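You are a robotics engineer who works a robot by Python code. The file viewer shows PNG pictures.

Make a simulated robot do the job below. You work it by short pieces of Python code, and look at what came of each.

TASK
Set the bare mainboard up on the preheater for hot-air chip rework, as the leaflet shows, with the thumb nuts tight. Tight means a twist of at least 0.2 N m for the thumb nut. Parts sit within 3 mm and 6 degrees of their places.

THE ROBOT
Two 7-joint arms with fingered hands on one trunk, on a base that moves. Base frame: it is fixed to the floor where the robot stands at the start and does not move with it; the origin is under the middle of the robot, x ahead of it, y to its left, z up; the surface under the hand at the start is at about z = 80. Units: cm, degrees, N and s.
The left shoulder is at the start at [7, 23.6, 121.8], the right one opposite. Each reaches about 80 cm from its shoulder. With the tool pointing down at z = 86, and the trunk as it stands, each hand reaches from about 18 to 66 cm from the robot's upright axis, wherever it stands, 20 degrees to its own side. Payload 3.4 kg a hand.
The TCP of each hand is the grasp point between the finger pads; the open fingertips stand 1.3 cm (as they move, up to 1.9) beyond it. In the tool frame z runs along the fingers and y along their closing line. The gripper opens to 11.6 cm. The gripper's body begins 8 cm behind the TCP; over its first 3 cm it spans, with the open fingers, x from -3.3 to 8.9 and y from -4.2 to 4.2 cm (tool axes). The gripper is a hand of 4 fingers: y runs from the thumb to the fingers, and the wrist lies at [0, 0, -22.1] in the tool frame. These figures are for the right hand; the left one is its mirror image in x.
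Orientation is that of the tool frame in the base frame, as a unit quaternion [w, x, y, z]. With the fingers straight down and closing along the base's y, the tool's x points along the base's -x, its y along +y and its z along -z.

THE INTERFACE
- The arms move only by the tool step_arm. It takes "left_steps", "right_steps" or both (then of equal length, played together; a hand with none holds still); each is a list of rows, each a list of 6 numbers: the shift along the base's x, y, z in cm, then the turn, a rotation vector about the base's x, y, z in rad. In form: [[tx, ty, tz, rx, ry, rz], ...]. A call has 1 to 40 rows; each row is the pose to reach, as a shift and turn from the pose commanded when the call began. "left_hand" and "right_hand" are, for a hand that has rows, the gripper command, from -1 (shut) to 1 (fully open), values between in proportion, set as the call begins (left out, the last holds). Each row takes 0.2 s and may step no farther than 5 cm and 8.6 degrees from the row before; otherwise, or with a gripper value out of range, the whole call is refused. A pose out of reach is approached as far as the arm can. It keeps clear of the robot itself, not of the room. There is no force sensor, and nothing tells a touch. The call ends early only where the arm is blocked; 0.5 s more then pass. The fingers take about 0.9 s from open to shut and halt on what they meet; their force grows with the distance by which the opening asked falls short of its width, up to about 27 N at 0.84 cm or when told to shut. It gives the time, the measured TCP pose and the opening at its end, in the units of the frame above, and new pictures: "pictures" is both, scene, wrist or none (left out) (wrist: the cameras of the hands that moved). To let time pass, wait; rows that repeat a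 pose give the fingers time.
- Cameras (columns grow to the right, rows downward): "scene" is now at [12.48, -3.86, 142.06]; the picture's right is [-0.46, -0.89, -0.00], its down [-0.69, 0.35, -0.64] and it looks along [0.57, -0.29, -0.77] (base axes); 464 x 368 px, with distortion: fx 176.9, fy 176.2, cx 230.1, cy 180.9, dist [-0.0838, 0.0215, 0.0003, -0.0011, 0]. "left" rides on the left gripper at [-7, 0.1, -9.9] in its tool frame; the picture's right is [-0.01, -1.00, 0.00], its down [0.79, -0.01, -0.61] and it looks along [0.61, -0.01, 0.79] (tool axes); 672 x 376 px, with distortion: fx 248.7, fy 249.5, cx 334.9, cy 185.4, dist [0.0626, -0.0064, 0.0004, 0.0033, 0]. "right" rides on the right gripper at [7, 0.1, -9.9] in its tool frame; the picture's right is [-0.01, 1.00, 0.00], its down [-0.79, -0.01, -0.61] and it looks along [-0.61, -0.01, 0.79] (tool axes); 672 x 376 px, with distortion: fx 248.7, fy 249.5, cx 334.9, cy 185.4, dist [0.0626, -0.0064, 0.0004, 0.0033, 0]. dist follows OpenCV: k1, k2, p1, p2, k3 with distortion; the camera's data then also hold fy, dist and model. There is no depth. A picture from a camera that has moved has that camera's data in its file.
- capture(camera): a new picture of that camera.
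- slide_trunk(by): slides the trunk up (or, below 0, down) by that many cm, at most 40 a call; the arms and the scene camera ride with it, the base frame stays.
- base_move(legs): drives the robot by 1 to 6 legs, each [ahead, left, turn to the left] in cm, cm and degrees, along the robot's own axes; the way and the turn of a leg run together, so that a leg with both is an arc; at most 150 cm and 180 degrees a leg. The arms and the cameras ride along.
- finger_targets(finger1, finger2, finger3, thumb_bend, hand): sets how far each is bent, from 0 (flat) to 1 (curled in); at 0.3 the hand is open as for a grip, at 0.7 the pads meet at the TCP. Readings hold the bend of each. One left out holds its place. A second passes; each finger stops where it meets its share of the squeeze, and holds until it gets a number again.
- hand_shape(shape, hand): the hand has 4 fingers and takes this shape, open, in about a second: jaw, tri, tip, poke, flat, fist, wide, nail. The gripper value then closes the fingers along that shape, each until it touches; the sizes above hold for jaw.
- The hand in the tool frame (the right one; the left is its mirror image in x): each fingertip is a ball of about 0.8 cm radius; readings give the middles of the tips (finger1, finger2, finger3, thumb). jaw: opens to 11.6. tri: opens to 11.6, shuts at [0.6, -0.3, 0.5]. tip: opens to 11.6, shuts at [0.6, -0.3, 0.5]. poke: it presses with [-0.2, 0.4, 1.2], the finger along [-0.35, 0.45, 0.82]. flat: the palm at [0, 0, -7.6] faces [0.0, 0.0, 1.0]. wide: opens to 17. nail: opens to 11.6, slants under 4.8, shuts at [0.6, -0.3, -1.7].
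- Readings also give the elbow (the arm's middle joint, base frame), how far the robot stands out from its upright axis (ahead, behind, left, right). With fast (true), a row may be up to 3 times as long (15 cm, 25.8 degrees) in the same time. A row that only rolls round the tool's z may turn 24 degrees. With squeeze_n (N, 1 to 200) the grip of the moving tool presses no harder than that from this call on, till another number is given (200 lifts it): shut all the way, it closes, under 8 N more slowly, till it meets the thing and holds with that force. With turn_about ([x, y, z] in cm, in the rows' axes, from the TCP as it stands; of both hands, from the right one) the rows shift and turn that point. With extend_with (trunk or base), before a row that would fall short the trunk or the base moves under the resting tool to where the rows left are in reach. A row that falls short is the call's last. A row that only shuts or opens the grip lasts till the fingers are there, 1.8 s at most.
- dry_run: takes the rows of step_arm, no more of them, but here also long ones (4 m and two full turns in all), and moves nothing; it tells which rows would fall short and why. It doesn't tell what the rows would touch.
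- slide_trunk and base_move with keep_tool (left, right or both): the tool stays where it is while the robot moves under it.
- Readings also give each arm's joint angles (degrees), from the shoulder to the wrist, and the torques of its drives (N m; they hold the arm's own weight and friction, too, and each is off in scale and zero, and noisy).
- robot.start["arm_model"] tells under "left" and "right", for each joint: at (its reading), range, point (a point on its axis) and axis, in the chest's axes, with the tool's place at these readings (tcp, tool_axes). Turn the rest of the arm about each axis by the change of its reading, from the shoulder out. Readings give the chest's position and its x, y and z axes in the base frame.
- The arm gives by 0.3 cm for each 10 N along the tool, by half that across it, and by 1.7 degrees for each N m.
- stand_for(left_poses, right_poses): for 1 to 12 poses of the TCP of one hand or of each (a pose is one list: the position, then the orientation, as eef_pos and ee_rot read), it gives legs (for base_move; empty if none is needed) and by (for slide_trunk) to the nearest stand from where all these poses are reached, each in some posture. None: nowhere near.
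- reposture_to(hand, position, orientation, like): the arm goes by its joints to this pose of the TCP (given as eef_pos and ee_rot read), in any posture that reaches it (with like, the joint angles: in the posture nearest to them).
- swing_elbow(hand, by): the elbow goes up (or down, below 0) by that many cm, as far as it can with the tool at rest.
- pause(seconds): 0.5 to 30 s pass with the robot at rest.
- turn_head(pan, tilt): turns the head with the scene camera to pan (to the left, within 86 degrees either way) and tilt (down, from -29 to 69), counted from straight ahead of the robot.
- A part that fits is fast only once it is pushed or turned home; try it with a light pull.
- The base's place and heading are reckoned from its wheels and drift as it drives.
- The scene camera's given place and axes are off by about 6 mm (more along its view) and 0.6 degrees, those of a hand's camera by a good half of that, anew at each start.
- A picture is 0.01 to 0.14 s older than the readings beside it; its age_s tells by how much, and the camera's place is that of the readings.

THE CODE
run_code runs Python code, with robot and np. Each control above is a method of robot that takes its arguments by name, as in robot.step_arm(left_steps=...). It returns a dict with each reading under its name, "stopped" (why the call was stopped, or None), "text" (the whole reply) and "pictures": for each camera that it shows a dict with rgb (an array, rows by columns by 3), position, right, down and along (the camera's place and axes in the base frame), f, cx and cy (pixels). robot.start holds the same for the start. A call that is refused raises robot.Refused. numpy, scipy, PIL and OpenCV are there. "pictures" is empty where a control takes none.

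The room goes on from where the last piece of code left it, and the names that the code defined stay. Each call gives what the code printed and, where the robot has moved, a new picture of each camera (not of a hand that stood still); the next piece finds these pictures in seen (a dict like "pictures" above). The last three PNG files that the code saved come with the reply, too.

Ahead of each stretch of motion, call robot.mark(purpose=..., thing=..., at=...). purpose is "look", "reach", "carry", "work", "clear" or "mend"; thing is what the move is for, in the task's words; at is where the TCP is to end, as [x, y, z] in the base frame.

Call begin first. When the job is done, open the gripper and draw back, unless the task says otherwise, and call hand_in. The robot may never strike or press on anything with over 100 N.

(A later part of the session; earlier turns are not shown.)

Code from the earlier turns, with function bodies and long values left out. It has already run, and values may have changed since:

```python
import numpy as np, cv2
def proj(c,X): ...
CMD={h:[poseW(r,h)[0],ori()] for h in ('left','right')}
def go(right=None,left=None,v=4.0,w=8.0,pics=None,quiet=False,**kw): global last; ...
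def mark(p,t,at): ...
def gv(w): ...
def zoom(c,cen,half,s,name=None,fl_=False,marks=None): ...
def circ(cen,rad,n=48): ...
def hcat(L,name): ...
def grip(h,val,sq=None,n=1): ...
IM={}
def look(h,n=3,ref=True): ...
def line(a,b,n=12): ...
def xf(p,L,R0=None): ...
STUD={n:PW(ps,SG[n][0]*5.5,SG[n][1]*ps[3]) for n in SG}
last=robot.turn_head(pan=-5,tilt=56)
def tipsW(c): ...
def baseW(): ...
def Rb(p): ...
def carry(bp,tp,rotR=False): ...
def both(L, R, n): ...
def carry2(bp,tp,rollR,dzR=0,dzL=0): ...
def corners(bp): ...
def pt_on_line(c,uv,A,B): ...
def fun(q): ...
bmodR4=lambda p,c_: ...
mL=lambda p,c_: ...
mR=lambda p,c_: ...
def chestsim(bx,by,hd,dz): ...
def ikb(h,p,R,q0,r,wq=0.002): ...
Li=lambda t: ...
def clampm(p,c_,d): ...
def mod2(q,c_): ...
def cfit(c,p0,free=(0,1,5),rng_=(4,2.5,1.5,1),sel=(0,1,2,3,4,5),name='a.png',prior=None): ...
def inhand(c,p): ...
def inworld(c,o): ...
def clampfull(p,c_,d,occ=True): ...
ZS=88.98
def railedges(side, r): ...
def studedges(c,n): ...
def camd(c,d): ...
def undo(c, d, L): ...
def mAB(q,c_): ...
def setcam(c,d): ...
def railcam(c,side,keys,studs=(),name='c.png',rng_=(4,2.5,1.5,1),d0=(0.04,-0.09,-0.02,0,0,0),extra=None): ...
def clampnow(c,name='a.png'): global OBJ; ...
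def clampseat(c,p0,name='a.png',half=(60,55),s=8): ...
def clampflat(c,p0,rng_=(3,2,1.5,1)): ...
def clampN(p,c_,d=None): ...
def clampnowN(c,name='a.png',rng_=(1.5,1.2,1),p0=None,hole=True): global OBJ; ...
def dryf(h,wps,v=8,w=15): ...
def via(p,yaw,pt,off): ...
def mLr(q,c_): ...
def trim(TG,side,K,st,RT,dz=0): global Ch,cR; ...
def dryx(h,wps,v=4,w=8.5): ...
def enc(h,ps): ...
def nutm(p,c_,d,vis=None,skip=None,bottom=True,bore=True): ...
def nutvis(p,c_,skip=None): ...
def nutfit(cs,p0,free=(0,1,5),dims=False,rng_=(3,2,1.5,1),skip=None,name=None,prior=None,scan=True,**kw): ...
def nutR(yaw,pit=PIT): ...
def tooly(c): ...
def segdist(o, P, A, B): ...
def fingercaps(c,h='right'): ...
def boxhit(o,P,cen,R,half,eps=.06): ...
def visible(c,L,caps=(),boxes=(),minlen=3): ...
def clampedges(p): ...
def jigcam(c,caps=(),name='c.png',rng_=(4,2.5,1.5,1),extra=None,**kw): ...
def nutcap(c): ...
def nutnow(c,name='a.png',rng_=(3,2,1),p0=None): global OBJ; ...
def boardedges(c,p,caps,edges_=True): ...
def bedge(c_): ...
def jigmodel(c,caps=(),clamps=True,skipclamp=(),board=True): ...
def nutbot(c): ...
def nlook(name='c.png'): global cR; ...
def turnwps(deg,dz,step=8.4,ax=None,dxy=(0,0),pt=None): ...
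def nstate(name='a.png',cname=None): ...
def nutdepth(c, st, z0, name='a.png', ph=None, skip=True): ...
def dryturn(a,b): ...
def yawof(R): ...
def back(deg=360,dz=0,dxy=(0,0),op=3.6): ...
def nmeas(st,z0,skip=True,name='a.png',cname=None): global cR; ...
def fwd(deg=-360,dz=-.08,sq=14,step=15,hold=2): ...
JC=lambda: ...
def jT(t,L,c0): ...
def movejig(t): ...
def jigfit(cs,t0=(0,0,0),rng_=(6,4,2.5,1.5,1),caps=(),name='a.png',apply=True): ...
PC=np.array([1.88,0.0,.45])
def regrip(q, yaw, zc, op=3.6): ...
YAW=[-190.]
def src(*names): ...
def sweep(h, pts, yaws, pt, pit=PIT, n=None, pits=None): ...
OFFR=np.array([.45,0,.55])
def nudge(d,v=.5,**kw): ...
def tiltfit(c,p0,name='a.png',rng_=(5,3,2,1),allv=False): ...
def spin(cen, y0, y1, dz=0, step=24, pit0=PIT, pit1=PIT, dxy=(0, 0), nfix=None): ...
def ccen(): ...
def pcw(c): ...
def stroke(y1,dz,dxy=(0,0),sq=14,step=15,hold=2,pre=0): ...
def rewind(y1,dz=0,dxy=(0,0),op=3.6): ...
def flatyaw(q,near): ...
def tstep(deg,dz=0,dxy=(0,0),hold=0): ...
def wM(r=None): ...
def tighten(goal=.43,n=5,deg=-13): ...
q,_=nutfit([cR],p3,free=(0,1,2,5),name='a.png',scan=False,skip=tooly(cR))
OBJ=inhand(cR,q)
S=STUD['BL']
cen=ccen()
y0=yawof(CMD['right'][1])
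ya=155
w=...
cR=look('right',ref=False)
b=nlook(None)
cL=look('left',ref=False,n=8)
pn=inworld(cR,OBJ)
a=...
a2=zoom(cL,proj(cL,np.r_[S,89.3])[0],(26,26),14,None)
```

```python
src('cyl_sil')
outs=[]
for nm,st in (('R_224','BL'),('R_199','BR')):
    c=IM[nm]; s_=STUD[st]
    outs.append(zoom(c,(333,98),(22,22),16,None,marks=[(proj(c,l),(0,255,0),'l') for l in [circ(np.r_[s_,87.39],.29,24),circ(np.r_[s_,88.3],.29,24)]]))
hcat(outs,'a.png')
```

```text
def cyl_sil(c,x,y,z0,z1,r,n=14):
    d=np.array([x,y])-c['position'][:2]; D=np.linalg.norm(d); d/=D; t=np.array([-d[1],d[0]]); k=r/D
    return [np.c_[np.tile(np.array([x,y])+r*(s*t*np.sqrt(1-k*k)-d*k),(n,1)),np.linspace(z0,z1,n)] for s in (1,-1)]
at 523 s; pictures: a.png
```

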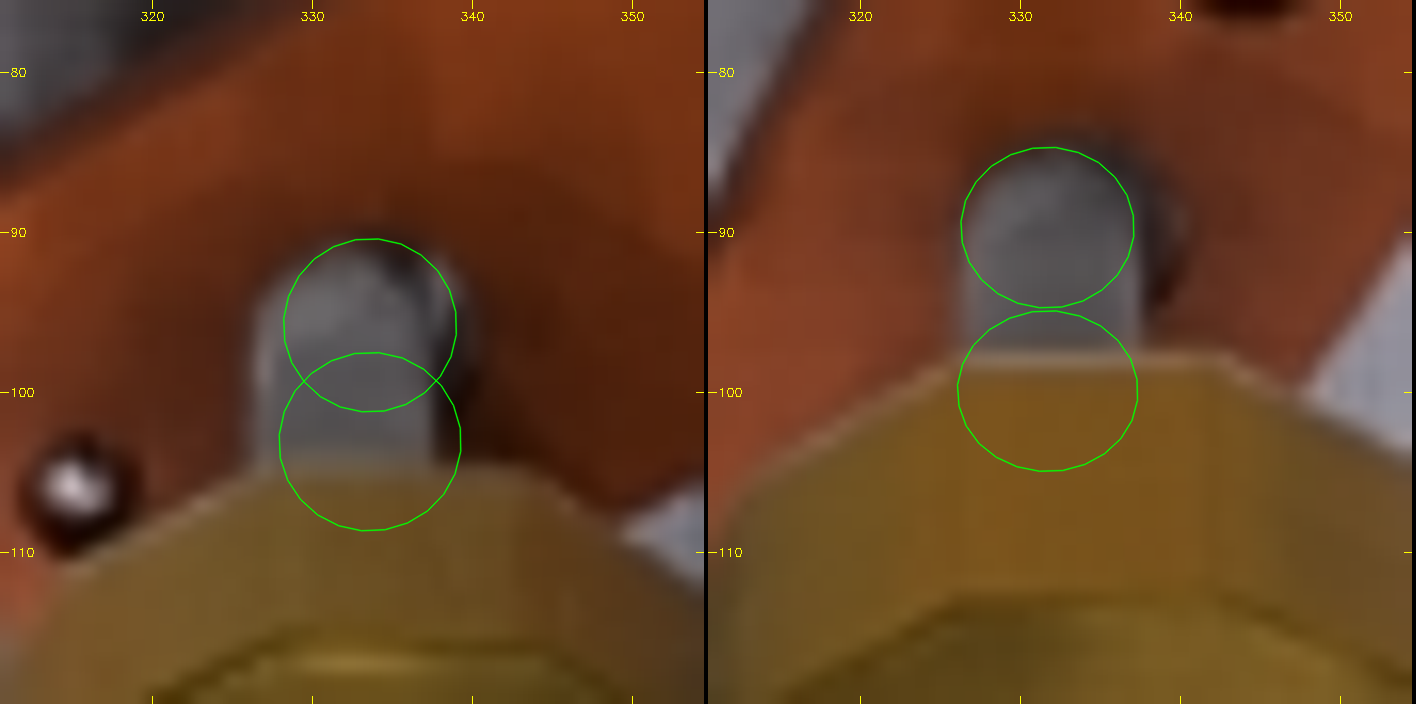

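```python
STUD['BL']=STUD['BL']+[.035,.078]; S=STUD['BL']
nudge([.05,0,-.45],.25)
O0=OBJ
cR=look('right',ref=False); cR['tips']=last['right_fingertips']; nutnow(cR); b=nlook(None); print(b[:2]-S, last['right_joint torques'])
```

```text
right pos [40.27 24.93 90.31] err [-0.24  0.19  0.65] rot err [-0.14 -0.11  0.5 ] w 1.41 bend [0.63, 0.72, 0.71, 0.63] J [64.5, -6.9, -96.2, 65.4, 72.2, -76.2, -167.7]
R_227 tcp [40.44 24.87 90.28] -cmd [-0.08  0.12  0.63] [-0.04 -0.11  1.41] fit None
edgefit [42.14 24.1  90.22  0.27 -2.12 -1.66] rms 0.26
in hand [ 1.86  0.03 -0.09] bottom [42.22 24.1  88.77] tilt [-3.36  0.05]
a.png origin 274 70 scale 8
R_228 tcp [40.44 24.87 90.28] -cmd [-0.08  0.12  0.63] [-0.04 -0.11  1.41] fit None
edgefit [-0.02 -0.01  0.07  0.15 -0.18 -0.12] rms 0.41
nut bottom [42.24 24.13 88.83] tilt [-3.54 -0.1 ]
[ 0.02 -0.08] [11.71, -3.3, 4.64, 1.93, 0.03, -0.03, 0.03]
at 524 s; pictures: scene, right, a.png
```

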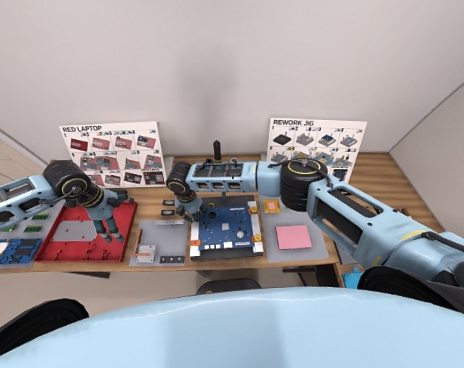

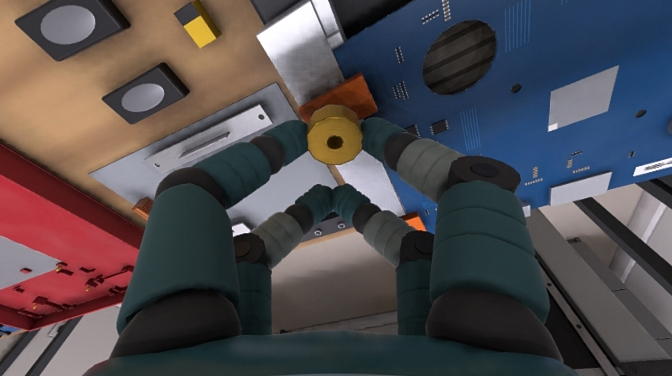

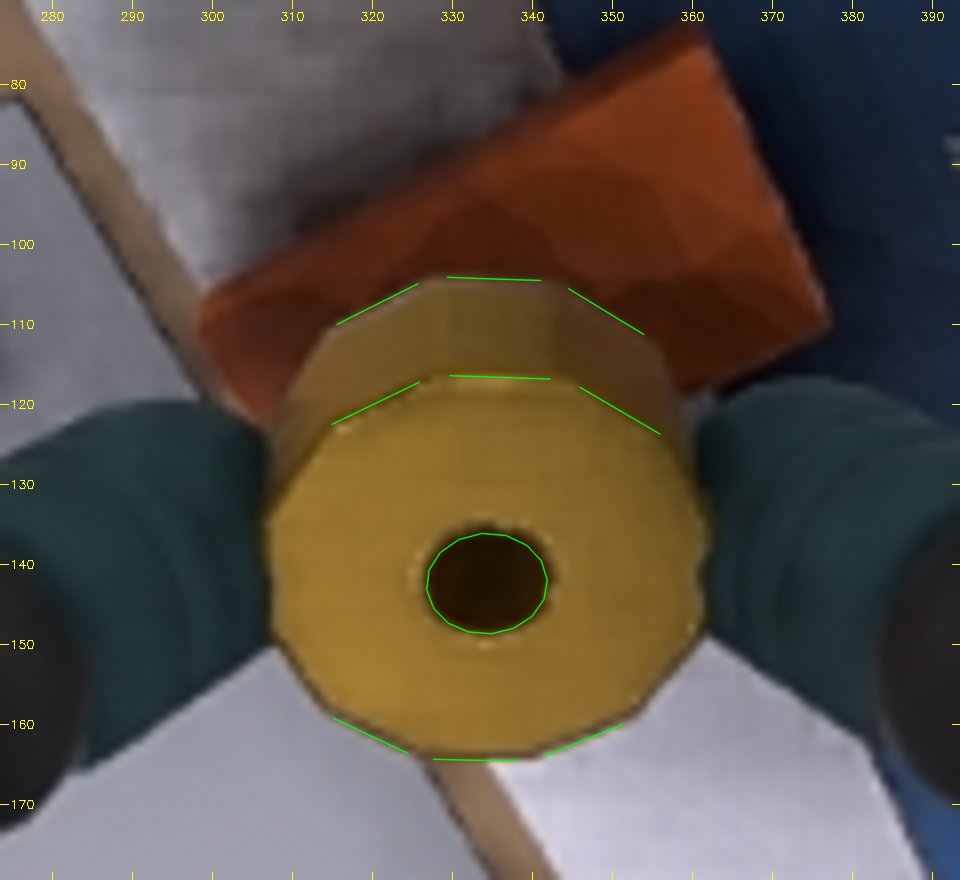

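```python
nudge([0,.03,-.4],.2)
cR=look('right',ref=False); cR['tips']=last['right_fingertips']; nutnow(cR); b=nlook(None); print(b[:2]-S, last['right_joint torques'])
if abs(OBJ[0][2]-O0[0][2])<.15 and abs(OBJ[0][0]-O0[0][0])<.15:
    nudge([0,0,-(b[2]-87.85)],.25)
    q=nmeas('BL',89.34,name='b.png'); print(last['right_joint torques'])
```

```text
right pos [40.22 24.89 89.85] err [-0.3   0.12  0.59] rot err [-0.14 -0.1   0.46] w 1.41 bend [0.63, 0.72, 0.71, 0.63] J [63.9, -7.3, -96.5, 64.2, 72.0, -75.6, -168.3]
R_229 tcp [40.45 24.86 89.78] -cmd [-0.06  0.09  0.52] [-0.18 -0.17  1.43] fit None
edgefit [42.16 24.09 89.72  0.62  0.05 -1.01] rms 0.27
in hand [ 1.87  0.03 -0.09] bottom [42.24 24.09 88.28] tilt [-3.37 -0.37]
a.png origin 274 70 scale 8
R_230 tcp [40.45 24.86 89.78] -cmd [-0.06  0.09  0.52] [-0.18 -0.17  1.43] fit None
edgefit [-0.03  0.03 -0.    0.19 -0.22 -0.18] rms 0.41
nut bottom [42.26 24.18 88.26] tilt [-3.59 -0.56]
[ 0.04 -0.03] [11.9, -4.17, 4.82, 1.87, 0.01, 0.1, 0.0]
right pos [40.3  25.01 89.48] err [-0.21  0.23  0.63] rot err [-0.14 -0.1   0.46] w 1.42 bend [0.63, 0.72, 0.71, 0.63] J [63.6, -7.7, -96.6, 63.3, 71.9, -75.2, -168.7]
R_231 tcp [40.48 25.01 89.47] -cmd [-0.03  0.23  0.62] [-0.14 -0.18  1.45] fit None
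edgefit [ 0.01 -0.09  0.    0.19 -0.26 -0.22] rms 0.42
nut [42.24 24.21 89.38] phase 16.2 tip-top -0.395 -> top 89.375 rms 0.32
b.png origin 289 95 scale 10
pinch [42.22 24.18 88.84] flat-vs-hand -5.1 T [-0.09, 0.1, -0.01] J7 -168.7 t 525.5
[11.61, -4.05, 4.51, 1.55, -0.09, 0.1, -0.01]
at 526 s; pictures: scene, right, a.png, b.png
```

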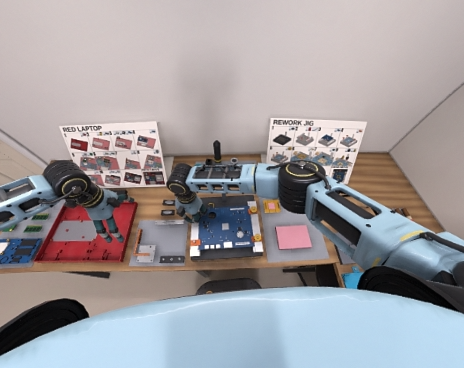

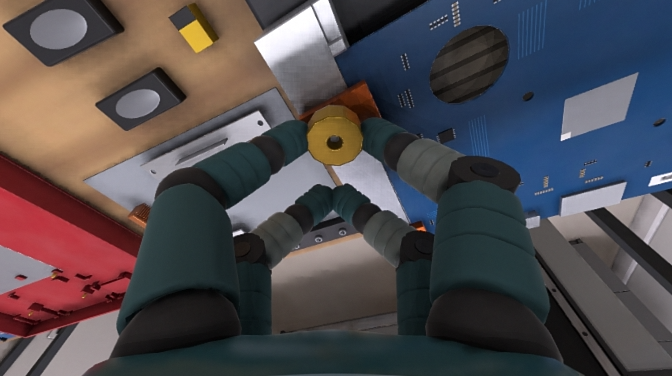

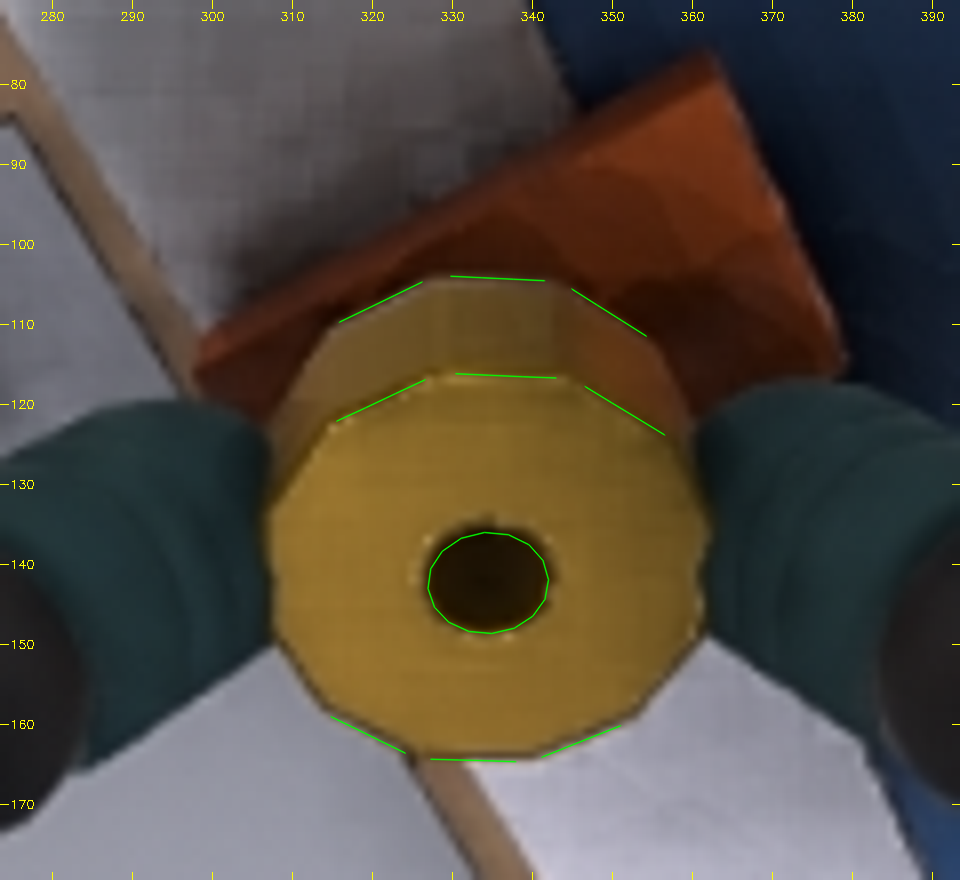

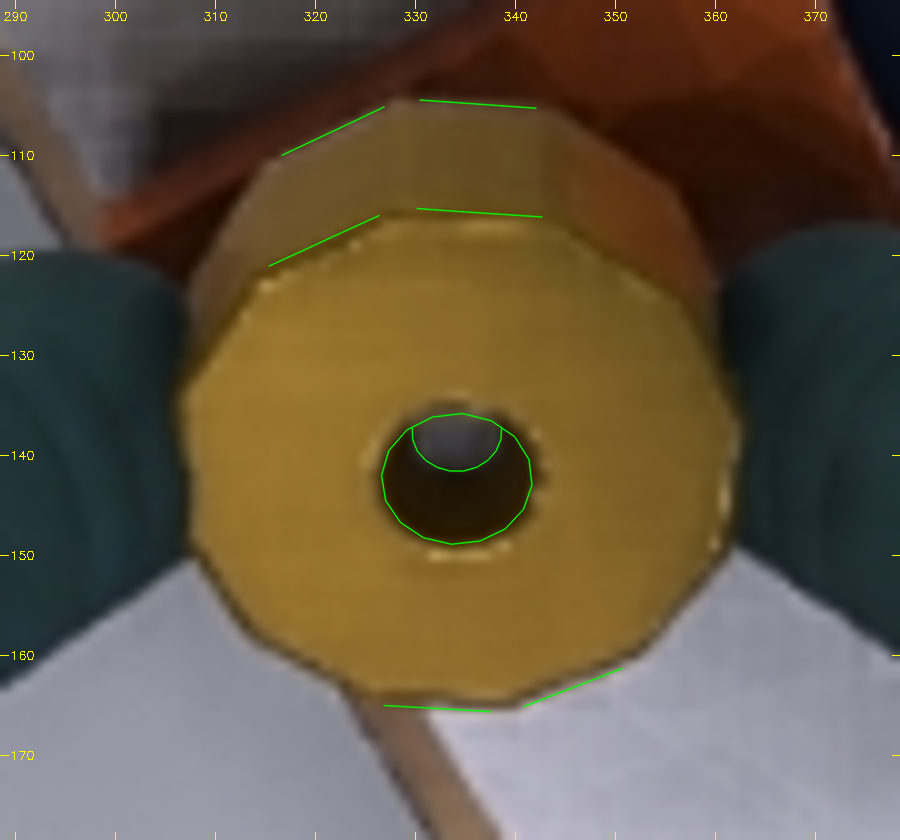

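```python
mark('work','thumb nut',np.r_[S,88.7])
w=spin(ccen(),155,-180,dz=-.12); t=robot.dry_run(right_steps=enc('right',[x[:2] for x in w])); print(t['text'][:100])
stroke(-180,-.12,hold=1,pre=-.05)
q=nmeas('BL',89.25); print(last['right_fingertips'],wM())
```

```text
every row is in reach
right fingertips at the last pose, as now bent (base frame): [[65.3, 4.3, 88.6
right pos [40.1  24.16 89.27] err [-0.24  0.16  0.59] rot err [ 0.11 -0.31  0.25] w 1.39 bend [0.64, 0.72, 0.71, 0.63] J [38.1, -12.5, -61.2, 63.1, 31.4, -94.8, 152.1]
R_232 tcp [40.38 24.12 89.22] -cmd [0.03 0.12 0.55] [ 0.21 -0.34  1.2 ] fit None
edgefit [ 0.02  0.09  0.08 -0.16 -0.08  0.07] rms 0.34
nut [42.23 24.2  89.28] phase 13.1 tip-top -0.41 -> top 89.39 rms 0.23
a.png origin 289 97 scale 10
pinch [42.26 24.09 88.76] flat-vs-hand -3.2 T [-0.48, -0.14, 0.09] J7 152.1 t 530.9
[[1.92, 1.83, 0.46], [-1.86, 0.31, 0.34], [-1.86, -0.59, 0.44], [1.85, -1.58, 0.32]] [-0.35 -0.36 -0.06]
at 531 s; pictures: scene, right, a.png
```

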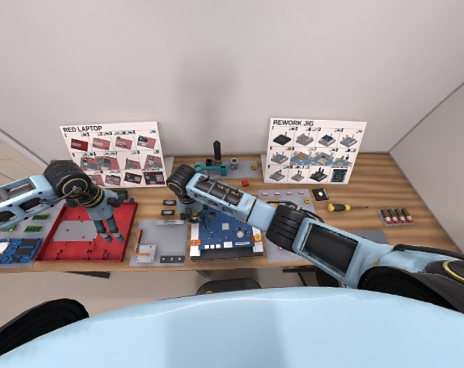

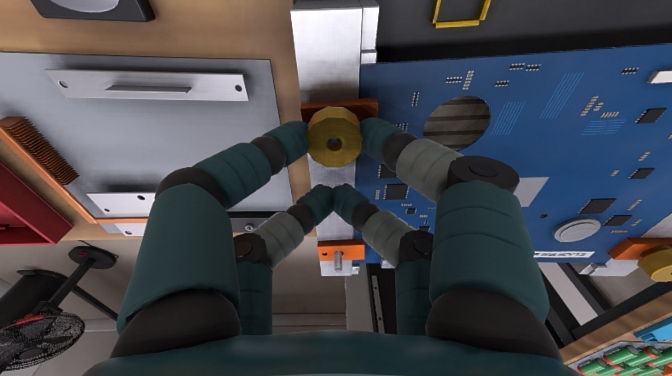

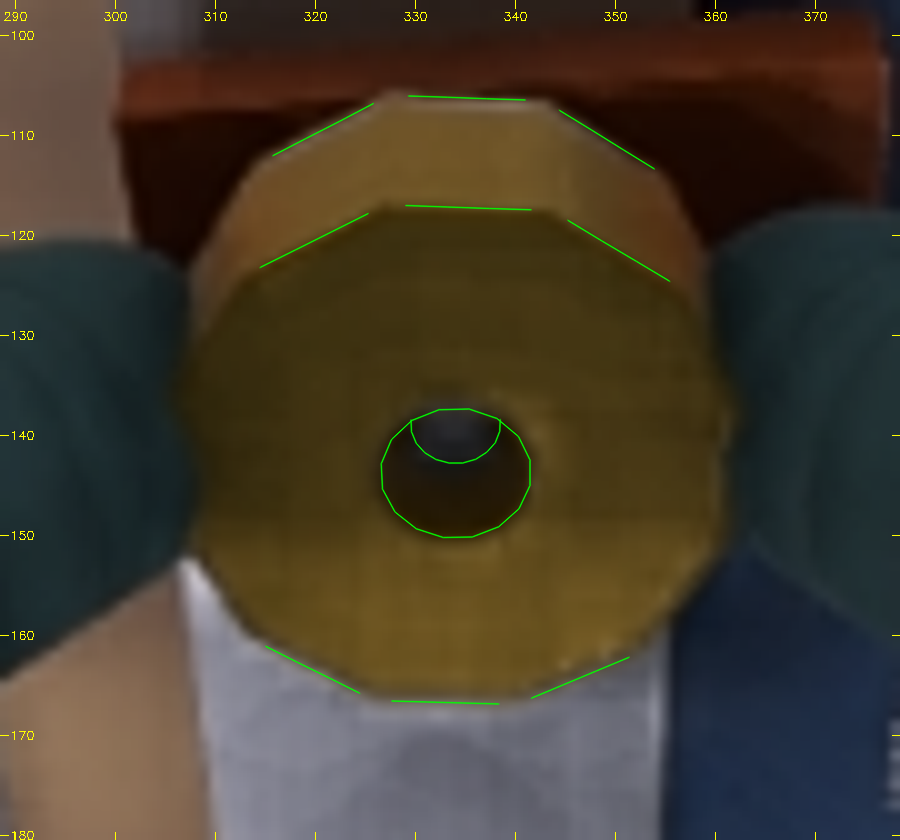

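```python
rewind(148,dz=0,dxy=(0,.04))
q=nmeas('BL',89.3,skip=False)
```

```text
right pos [40.4  25.24 89.12] err [-0.23  0.23  0.44] rot err [-0.29 -0.56  0.6 ] w 3.46 bend [0.58, 0.58, 0.58, 0.58] J [65.5, -8.3, -99.9, 63.0, 74.5, -72.6, -161.1]
R_233 tcp [40.57 25.11 89.18] -cmd [-0.05  0.1   0.51] [-0.38 -0.43  1.74] fit None
edgefit [-0.06  0.05 -0.01  0.13 -0.25 -0.26] rms 0.44
nut [42.23 24.22 89.23] phase 13.5 tip-top -0.265 -> top 89.245 rms 0.32
a.png origin 289 96 scale 10
pinch [42.16 24.27 88.5 ] flat-vs-hand -0.9 T [0.09, 0.17, 0.01] J7 -161.1 t 535.3
at 535 s; pictures: scene, right, a.png
```

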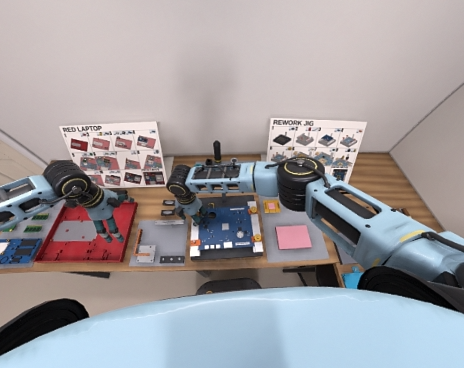

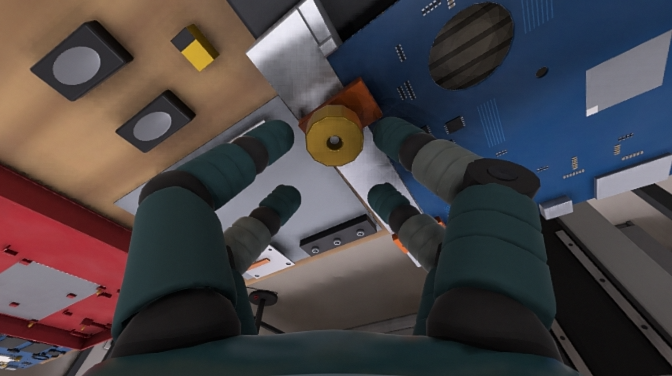

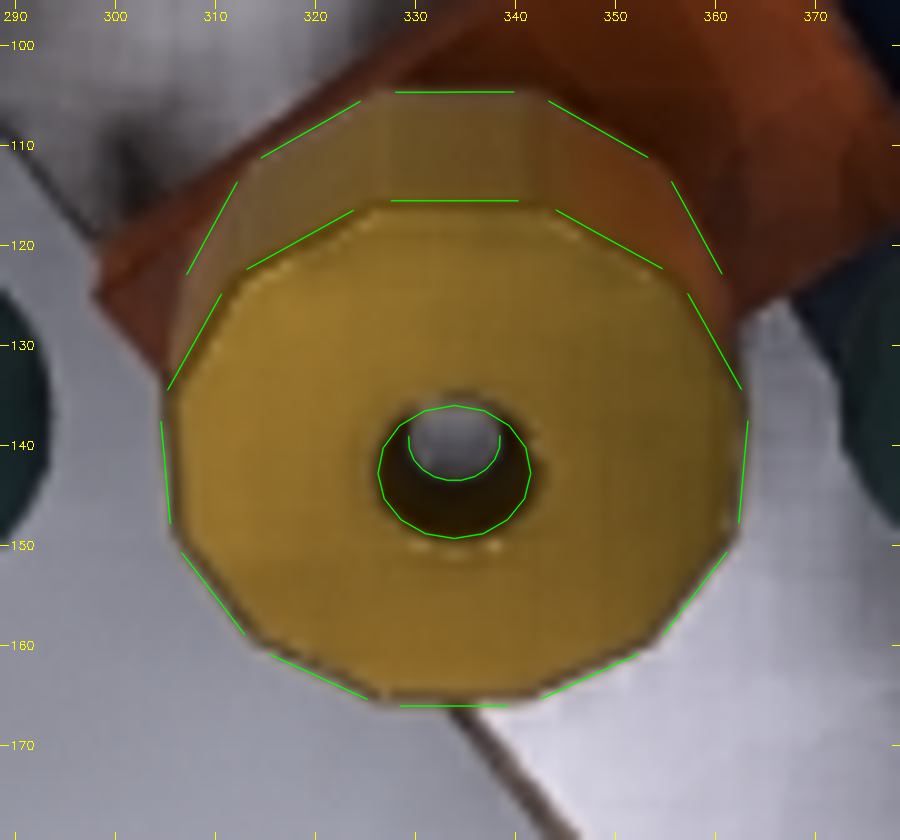

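```python
def cycle(st,z0,ya=148,yb=-187,zt=88.66,first=False):
    if not first: rewind(ya)
    T=tipsW(cR); pz=((T[0]+T[3])/2)[2]
    stroke(yb,0,hold=3,pre=float(np.clip(zt-pz,-.1,.1)))
    return nmeas(st,z0)
q=cycle('BL',89.16,first=True)
q=cycle('BL',89.07); print(last['right_fingertips'],wM())
```

```text
right pos [40.1  24.38 89.25] err [-0.26  0.12  0.47] rot err [-0.19 -0.29  0.46] w 1.35 bend [0.64, 0.72, 0.71, 0.63] J [37.9, -12.5, -61.2, 63.0, 31.3, -94.3, 158.9]
R_234 tcp [40.3  24.23 89.27] -cmd [-0.05 -0.03  0.49] [-0.02 -0.28  1.45] fit None
edgefit [ 0.04  0.13 -0.08 -0.02 -0.11  0.01] rms 0.38
nut [42.24 24.2  89.23] phase 7.3 tip-top -0.189 -> top 89.169 rms 0.23
a.png origin 288 97 scale 10
pinch [42.25 24.16 88.61] flat-vs-hand -2.2 T [-0.45, 0.24, 0.02] J7 158.9 t 541.5
right pos [40.52 25.18 89.19] err [-0.1   0.16  0.41] rot err [-0.41 -0.53  0.46] w 3.72 bend [0.58, 0.58, 0.58, 0.57] J [65.4, -8.3, -99.8, 62.9, 74.5, -72.7, -160.9]
right pos [40.11 24.25 89.23] err [-0.25 -0.01  0.38] rot err [-0.3  -0.18  0.69] w 1.51 bend [0.64, 0.71, 0.72, 0.62] J [38.2, -12.5, -61.4, 63.4, 31.7, -94.8, 159.0]
R_235 tcp [40.32 24.35 89.4 ] -cmd [-0.03  0.09  0.54] [-0.18 -0.22  1.62] fit None
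edgefit [ 0.    0.02 -0.1   0.02 -0.03  0.05] rms 0.37
nut [42.24 24.21 89.14] phase 21.9 tip-top -0.103 -> top 89.083 rms 0.21
a.png origin 288 93 scale 10
pinch [42.17 24.23 88.76] flat-vs-hand 12.3 T [0.03, -0.07, 0.05] J7 159.0 t 552.5
[[1.85, 1.69, 0.4], [-1.92, 0.62, 0.27], [-1.92, -0.51, 0.4], [1.91, -1.75, 0.37]] [-0.05  0.06 -0.05]
at 553 s; pictures: scene, right, a.png
```

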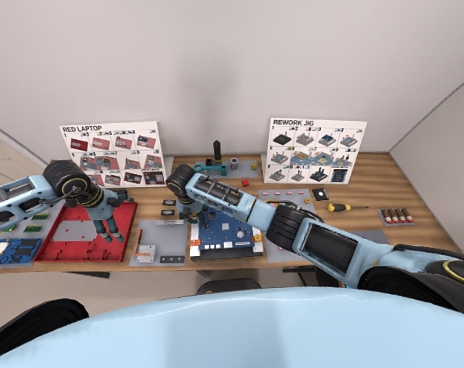

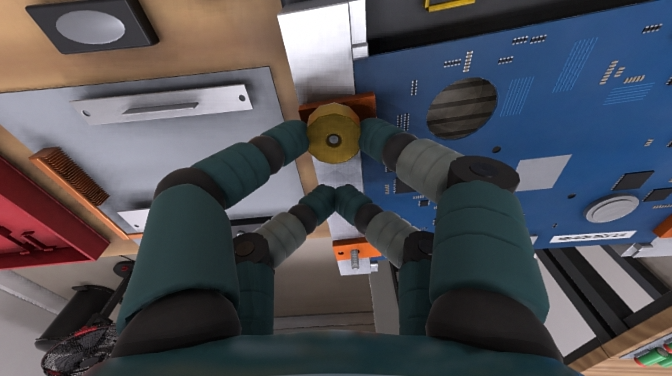

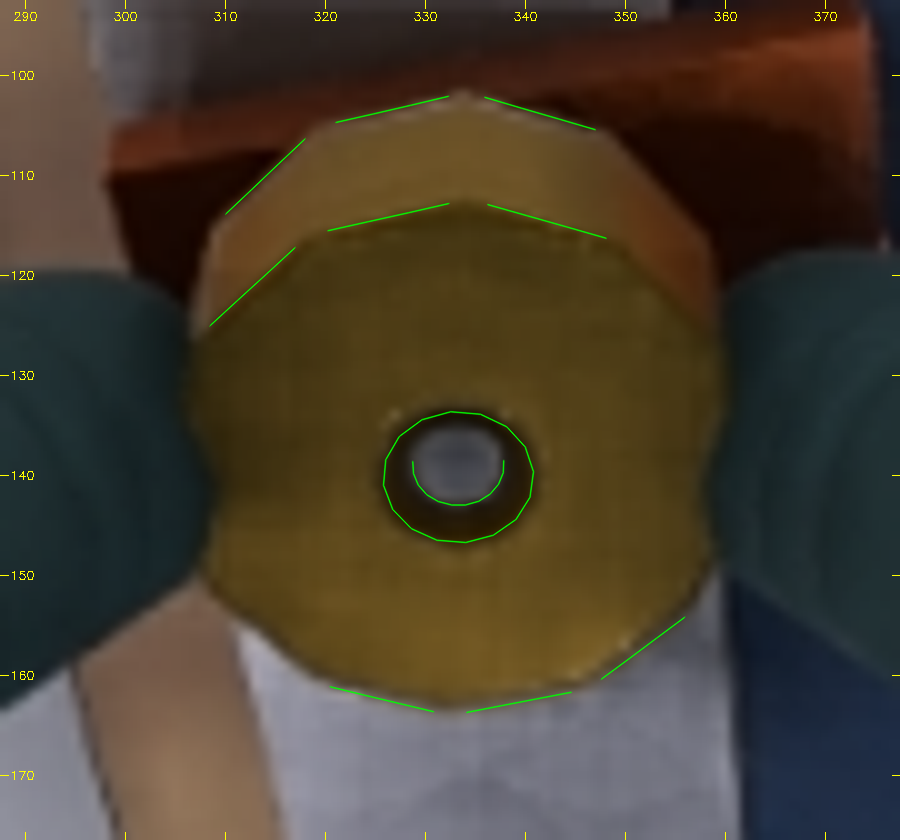

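```python
q=cycle('BL',88.99,zt=88.64)
yf=flatyaw(q,125); print(yf)
rewind(yf,dz=0)
q=nmeas('BL',88.99,skip=False,name='b.png'); print(inhand(cR,np.r_[q[:3],0,0,0])[0])
```

```text
right pos [40.39 25.05 89.35] err [-0.24  0.04  0.5 ] rot err [-0.   -0.27  0.45] w 3.55 bend [0.58, 0.58, 0.58, 0.58] J [66.0, -7.5, -99.7, 64.1, 75.0, -72.6, -160.8]
right pos [40.14 24.38 89.32] err [-0.22  0.11  0.48] rot err [ 0.05 -0.51  0.57] w 1.38 bend [0.64, 0.71, 0.72, 0.63] J [39.1, -11.8, -62.8, 63.5, 33.3, -94.0, 160.0]
R_236 tcp [40.28 24.26 89.29] -cmd [-0.07 -0.    0.45] [-0.05 -0.32  1.46] fit None
edgefit [ 0.06  0.08  0.02  0.02 -0.09  0.01] rms 0.35
nut [42.25 24.2  89.06] phase 24.8 tip-top -0.009 -> top 88.989 rms 0.21
a.png origin 288 93 scale 10
pinch [42.18 24.13 88.75] flat-vs-hand -14.7 T [-0.48, -0.2, 0.07] J7 160.0 t 563.1
128.32065992684147
right pos [40.84 25.48 89.33] err [-0.2   0.    0.49] rot err [-0.2  -0.19  0.56] w 3.67 bend [0.58, 0.58, 0.58, 0.57] J [65.9, -7.7, -99.8, 63.6, 74.2, -71.4, -141.2]
R_237 tcp [41.01 25.52 89.44] -cmd [-0.03  0.04  0.6 ] [-0.26 -0.14  1.49] fit None
edgefit [ 0.04  0.04 -0.08 -0.16 -0.01 -0.17] rms 0.39
nut [42.21 24.21 89.05] phase 24.9 tip-top -0.013 -> top 88.993 rms 0.27
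b.png origin 288 95 scale 10
pinch [42.25 24.13 88.87] flat-vs-hand 0.3 T [0.01, 0.04, 0.04] J7 -141.2 t 567.4
[ 1.77 -0.03  0.16]
at 567 s; pictures: scene, right, a.png, b.png
```

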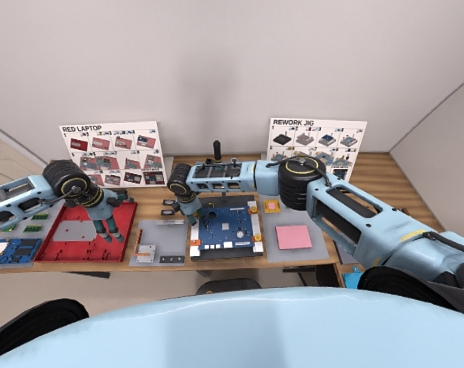

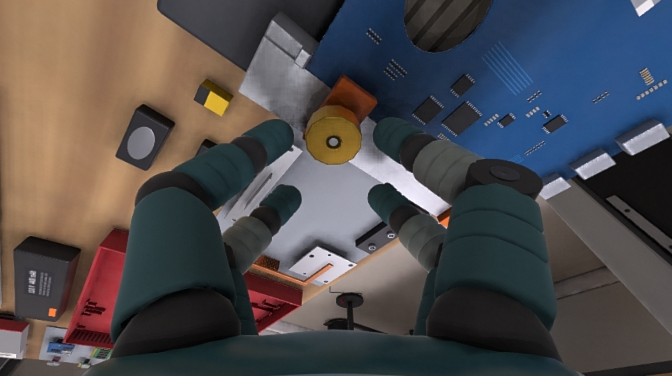

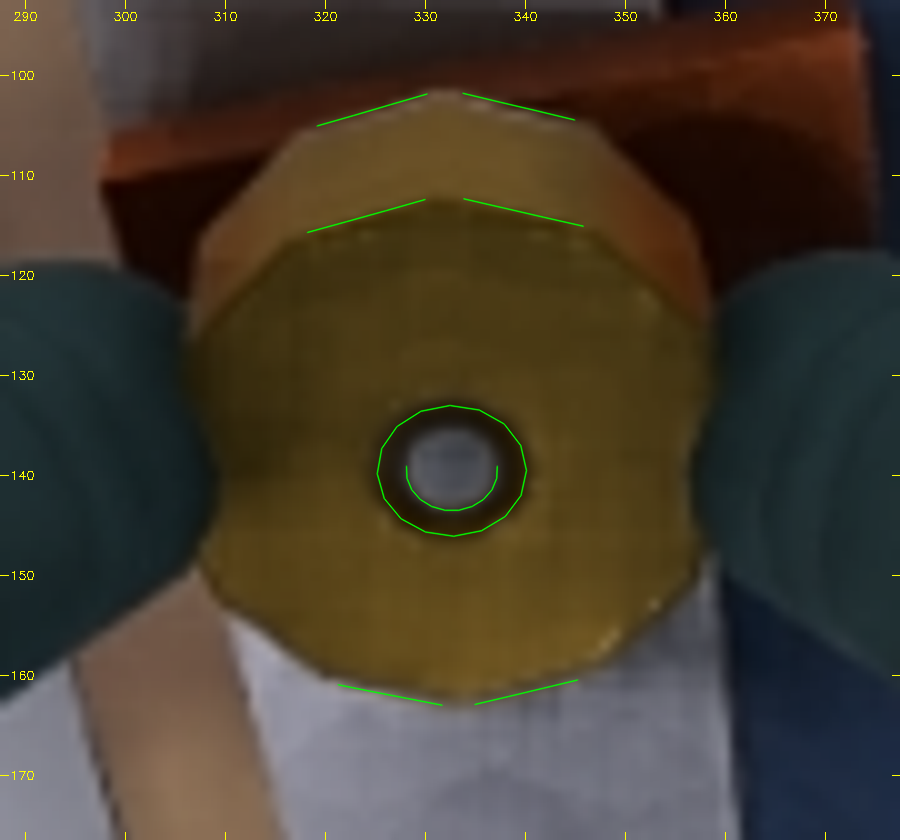

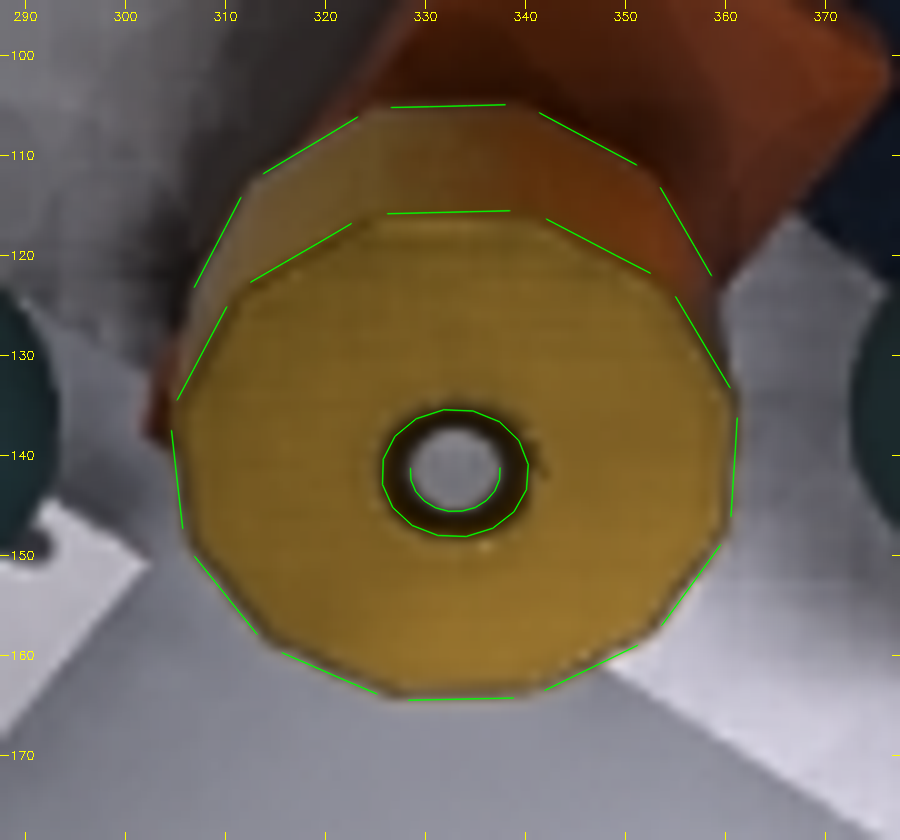

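```python
stroke(YAW[0]-165,-.03,hold=4,pre=-.2,step=12,dxy=(-.02,.04))
q=nmeas('BL',88.95); print(last['right_fingertips'],wM(),inhand(cR,np.r_[q[:3],0,0,0])[0])
```

```text
right pos [43.44 23.11 89.09] err [-0.19  0.13  0.48] rot err [0.17 0.15 0.56] w 1.58 bend [0.64, 0.71, 0.72, 0.62] J [56.4, -7.3, -87.4, 63.0, 52.5, -82.7, 21.6]
R_238 tcp [43.56 23.18 89.14] -cmd [-0.07  0.2   0.53] [0.18 0.11 1.48] fit None
edgefit [ 0.1   0.11 -0.14 -0.24 -0.07 -0.07] rms 0.29
nut [42.16 24.24 89.  ] phase 15.7 tip-top -0.002 -> top 88.982 rms 0.18
a.png origin 287 97 scale 10
pinch [42.16 24.29 88.56] flat-vs-hand 6.0 T [0.4, -0.14, 0.07] J7 21.6 t 571.6
[[1.84, 1.66, 0.41], [-1.96, 0.52, 0.3], [-1.88, -0.5, 0.4], [1.9, -1.68, 0.22]] [-0.03  0.41 -0.09] [ 1.8  -0.05 -0.12]
at 572 s; pictures: scene, right, a.png
```

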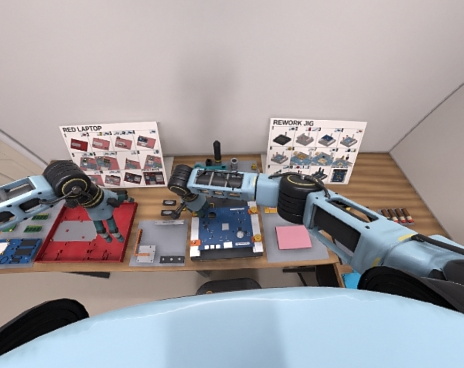

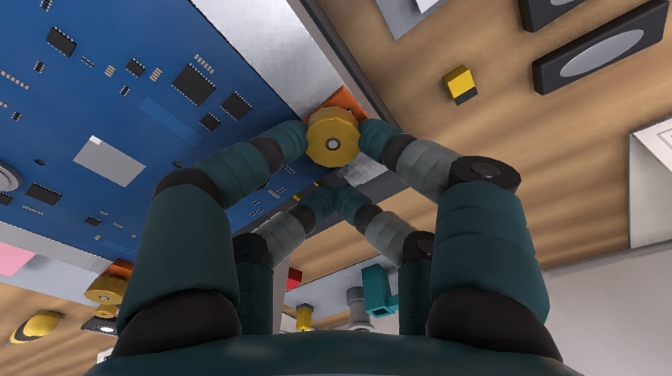

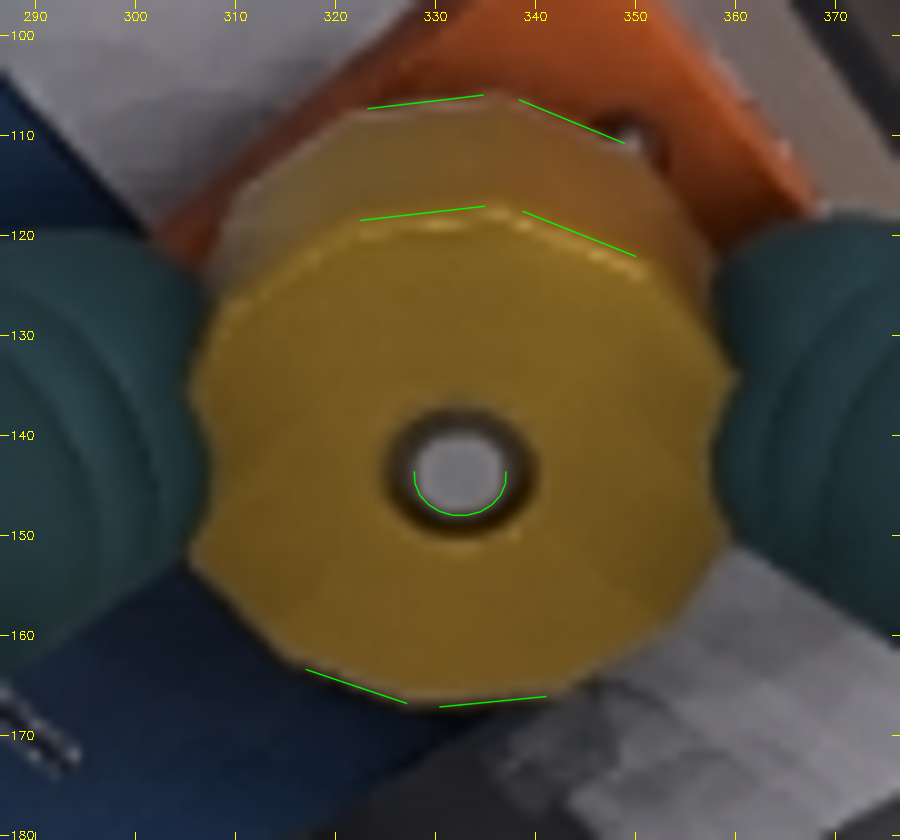

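```python
def tighten(goal=.37,ymin=-195):
    M=wM()
    while YAW[0]-12>ymin:
        tstep(-24 if -M[2]<.13 else -16 if -M[2]<.26 else -11); M=wM(); print('   M',M); tp=np.array(last['right_fingertips'])
        if -M[2]>=goal or tp[0,1]-tp[3,1]<3.1 or np.linalg.norm(M[:2])>1.5: break
tighten()
q=nmeas('BL',88.94); print(inhand(cR,np.r_[q[:3],0,0,0])[0])
```

```text
yaw -61 T7 0.05 tips [1.84 1.66 0.41] [ 1.91 -1.59  0.26] J7 44.1
   M [ 0.32  0.3  -0.06]
yaw -85 T7 0.09 tips [1.84 1.66 0.41] [ 1.91 -1.59  0.26] J7 67.0
   M [-0.06  0.23 -0.11]
yaw -109 T7 0.05 tips [1.84 1.66 0.41] [ 1.91 -1.59  0.26] J7 88.5
   M [-0.37  0.41 -0.07]
yaw -133 T7 0.17 tips [1.84 1.66 0.41] [ 1.9  -1.62  0.38] J7 111.0
   M [-0.51  0.74 -0.19]
yaw -149 T7 0.11 tips [1.84 1.66 0.41] [ 1.9  -1.62  0.38] J7 124.9
   M [ 0.46  0.32 -0.16]
yaw -165 T7 0.25 tips [1.92 1.67 0.26] [ 1.9  -1.62  0.38] J7 139.4
   M [-0.33  0.69 -0.24]
yaw -181 T7 0.29 tips [1.92 1.67 0.26] [ 1.9  -1.62  0.38] J7 154.5
   M [-0.08  0.61 -0.29]
yaw -192 T7 0.28 tips [1.92 1.67 0.26] [ 1.79 -1.62  0.28] J7 164.0
   M [ 0.51  0.47 -0.31]
R_239 tcp [40.39 24.44 89.14] -cmd [ 0.03 -0.01  0.53] [-0.15 -0.06  1.72] fit None
edgefit [ 0.03 -0.   -0.05  0.17 -0.16 -0.12] rms 0.38
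nut [42.24 24.2  88.99] phase 20.8 tip-top 0.05 -> top 88.93 rms 0.17
a.png origin 288 97 scale 10
pinch [42.25 24.14 88.65] flat-vs-hand -14.1 T [0.64, 0.26, 0.28] J7 164.0 t 580.7
[ 1.81 -0.04 -0.07]
at 581 s; pictures: scene, right, a.png
```

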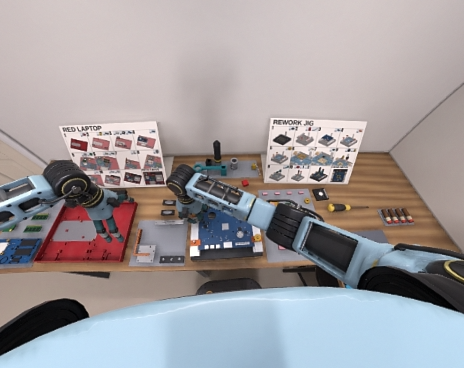

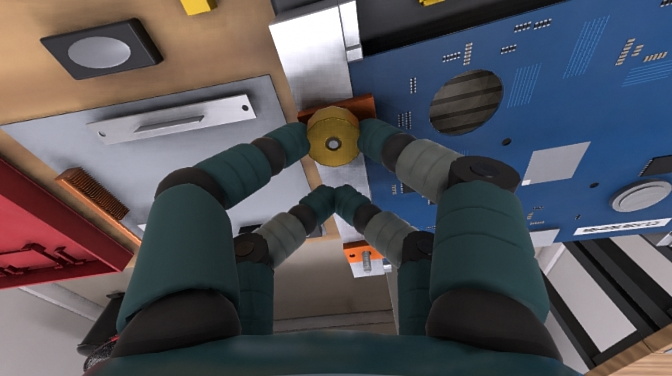

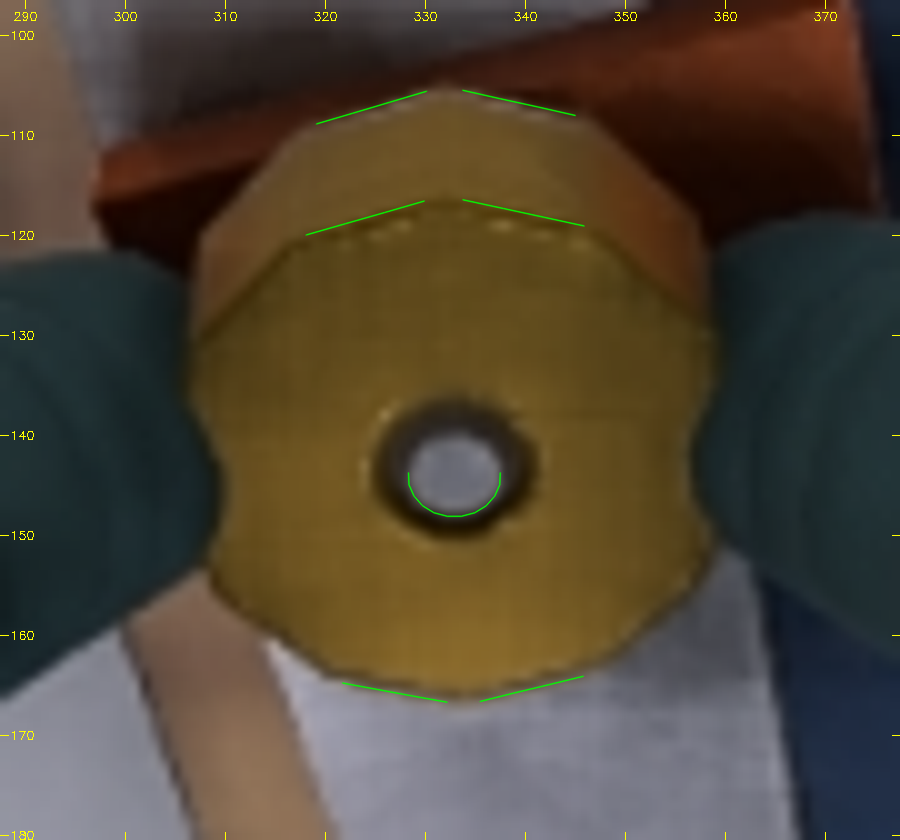

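```python
yf=flatyaw(q,-118); print(yf)
rewind(yf,dz=0,dxy=(0,.03))
q=nmeas('BL',88.93,skip=False,name='b.png'); o=inhand(cR,np.r_[q[:3],0,0,0])[0]; print(o)
if abs(o[0]-1.82)<.12 and abs(o[1])<.15:
    tstep(-16,hold=4); print(wM()); tighten(goal=.39)
    q=nmeas('BL',88.93); print(inhand(cR,np.r_[q[:3],0,0,0])[0])
```

```text
-115.75624942088314
right pos [41.31 22.58 89.21] err [-0.05  0.12  0.6 ] rot err [ 0.1  -0.21  0.71] w 3.59 bend [0.57, 0.58, 0.58, 0.57] J [47.9, -8.4, -75.5, 63.4, 44.3, -91.8, 95.1]
R_240 tcp [41.42 22.35 89.14] -cmd [ 0.06 -0.1   0.53] [ 0.1  -0.1   1.63] fit None
edgefit [ 0.07  0.16 -0.12 -0.11  0.02 -0.  ] rms 0.34
nut [42.17 24.16 88.82] phase 20.6 tip-top 0.041 -> top 88.939 rms 0.33
b.png origin 287 95 scale 10
pinch [42.21 24.18 88.35] flat-vs-hand -0.3 T [-0.03, -0.02, 0.0] J7 95.1 t 582.9
[ 1.82 -0.06  0.06]
yaw -132 T7 0.1 tips [1.86 1.69 0.46] [ 1.8  -1.74  0.31] J7 109.4
[ 0.32  0.47 -0.15]
yaw -148 T7 0.27 tips [1.86 1.69 0.46] [ 1.78 -1.65  0.29] J7 124.5
   M [ 0.15  0.77 -0.31]
yaw -159 T7 0.31 tips [1.86 1.69 0.46] [ 1.75 -1.7   0.35] J7 134.2
   M [ 0.16  0.85 -0.35]
yaw -170 T7 0.25 tips [1.86 1.69 0.46] [ 1.75 -1.7   0.35] J7 144.3
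   M [ 0.6   0.31 -0.3 ]
yaw -181 T7 0.33 tips [1.86 1.69 0.46] [ 1.75 -1.7   0.35] J7 153.6
   M [ 0.7   0.54 -0.39]
yaw -192 T7 0.35 tips [1.86 1.69 0.46] [ 1.75 -1.7   0.35] J7 164.1
   M [ 1.09  0.35 -0.43]
R_241 tcp [40.41 24.47 89.2 ] -cmd [ 0.04 -0.01  0.59] [ 0.12 -0.11  1.88] fit None
edgefit [-0.03 -0.04 -0.03  0.13 -0.15 -0.  ] rms 0.36
nut [42.25 24.2  89.02] phase 11.1 tip-top 0.047 -> top 88.933 rms 0.15
a.png origin 287 95 scale 10
pinch [42.14 24.15 88.6 ] flat-vs-hand 6.0 T [0.79, 0.85, 0.35] J7 164.1 t 590.6
[ 1.87 -0.07 -0.02]
at 591 s; pictures: scene, b.png, a.png
```

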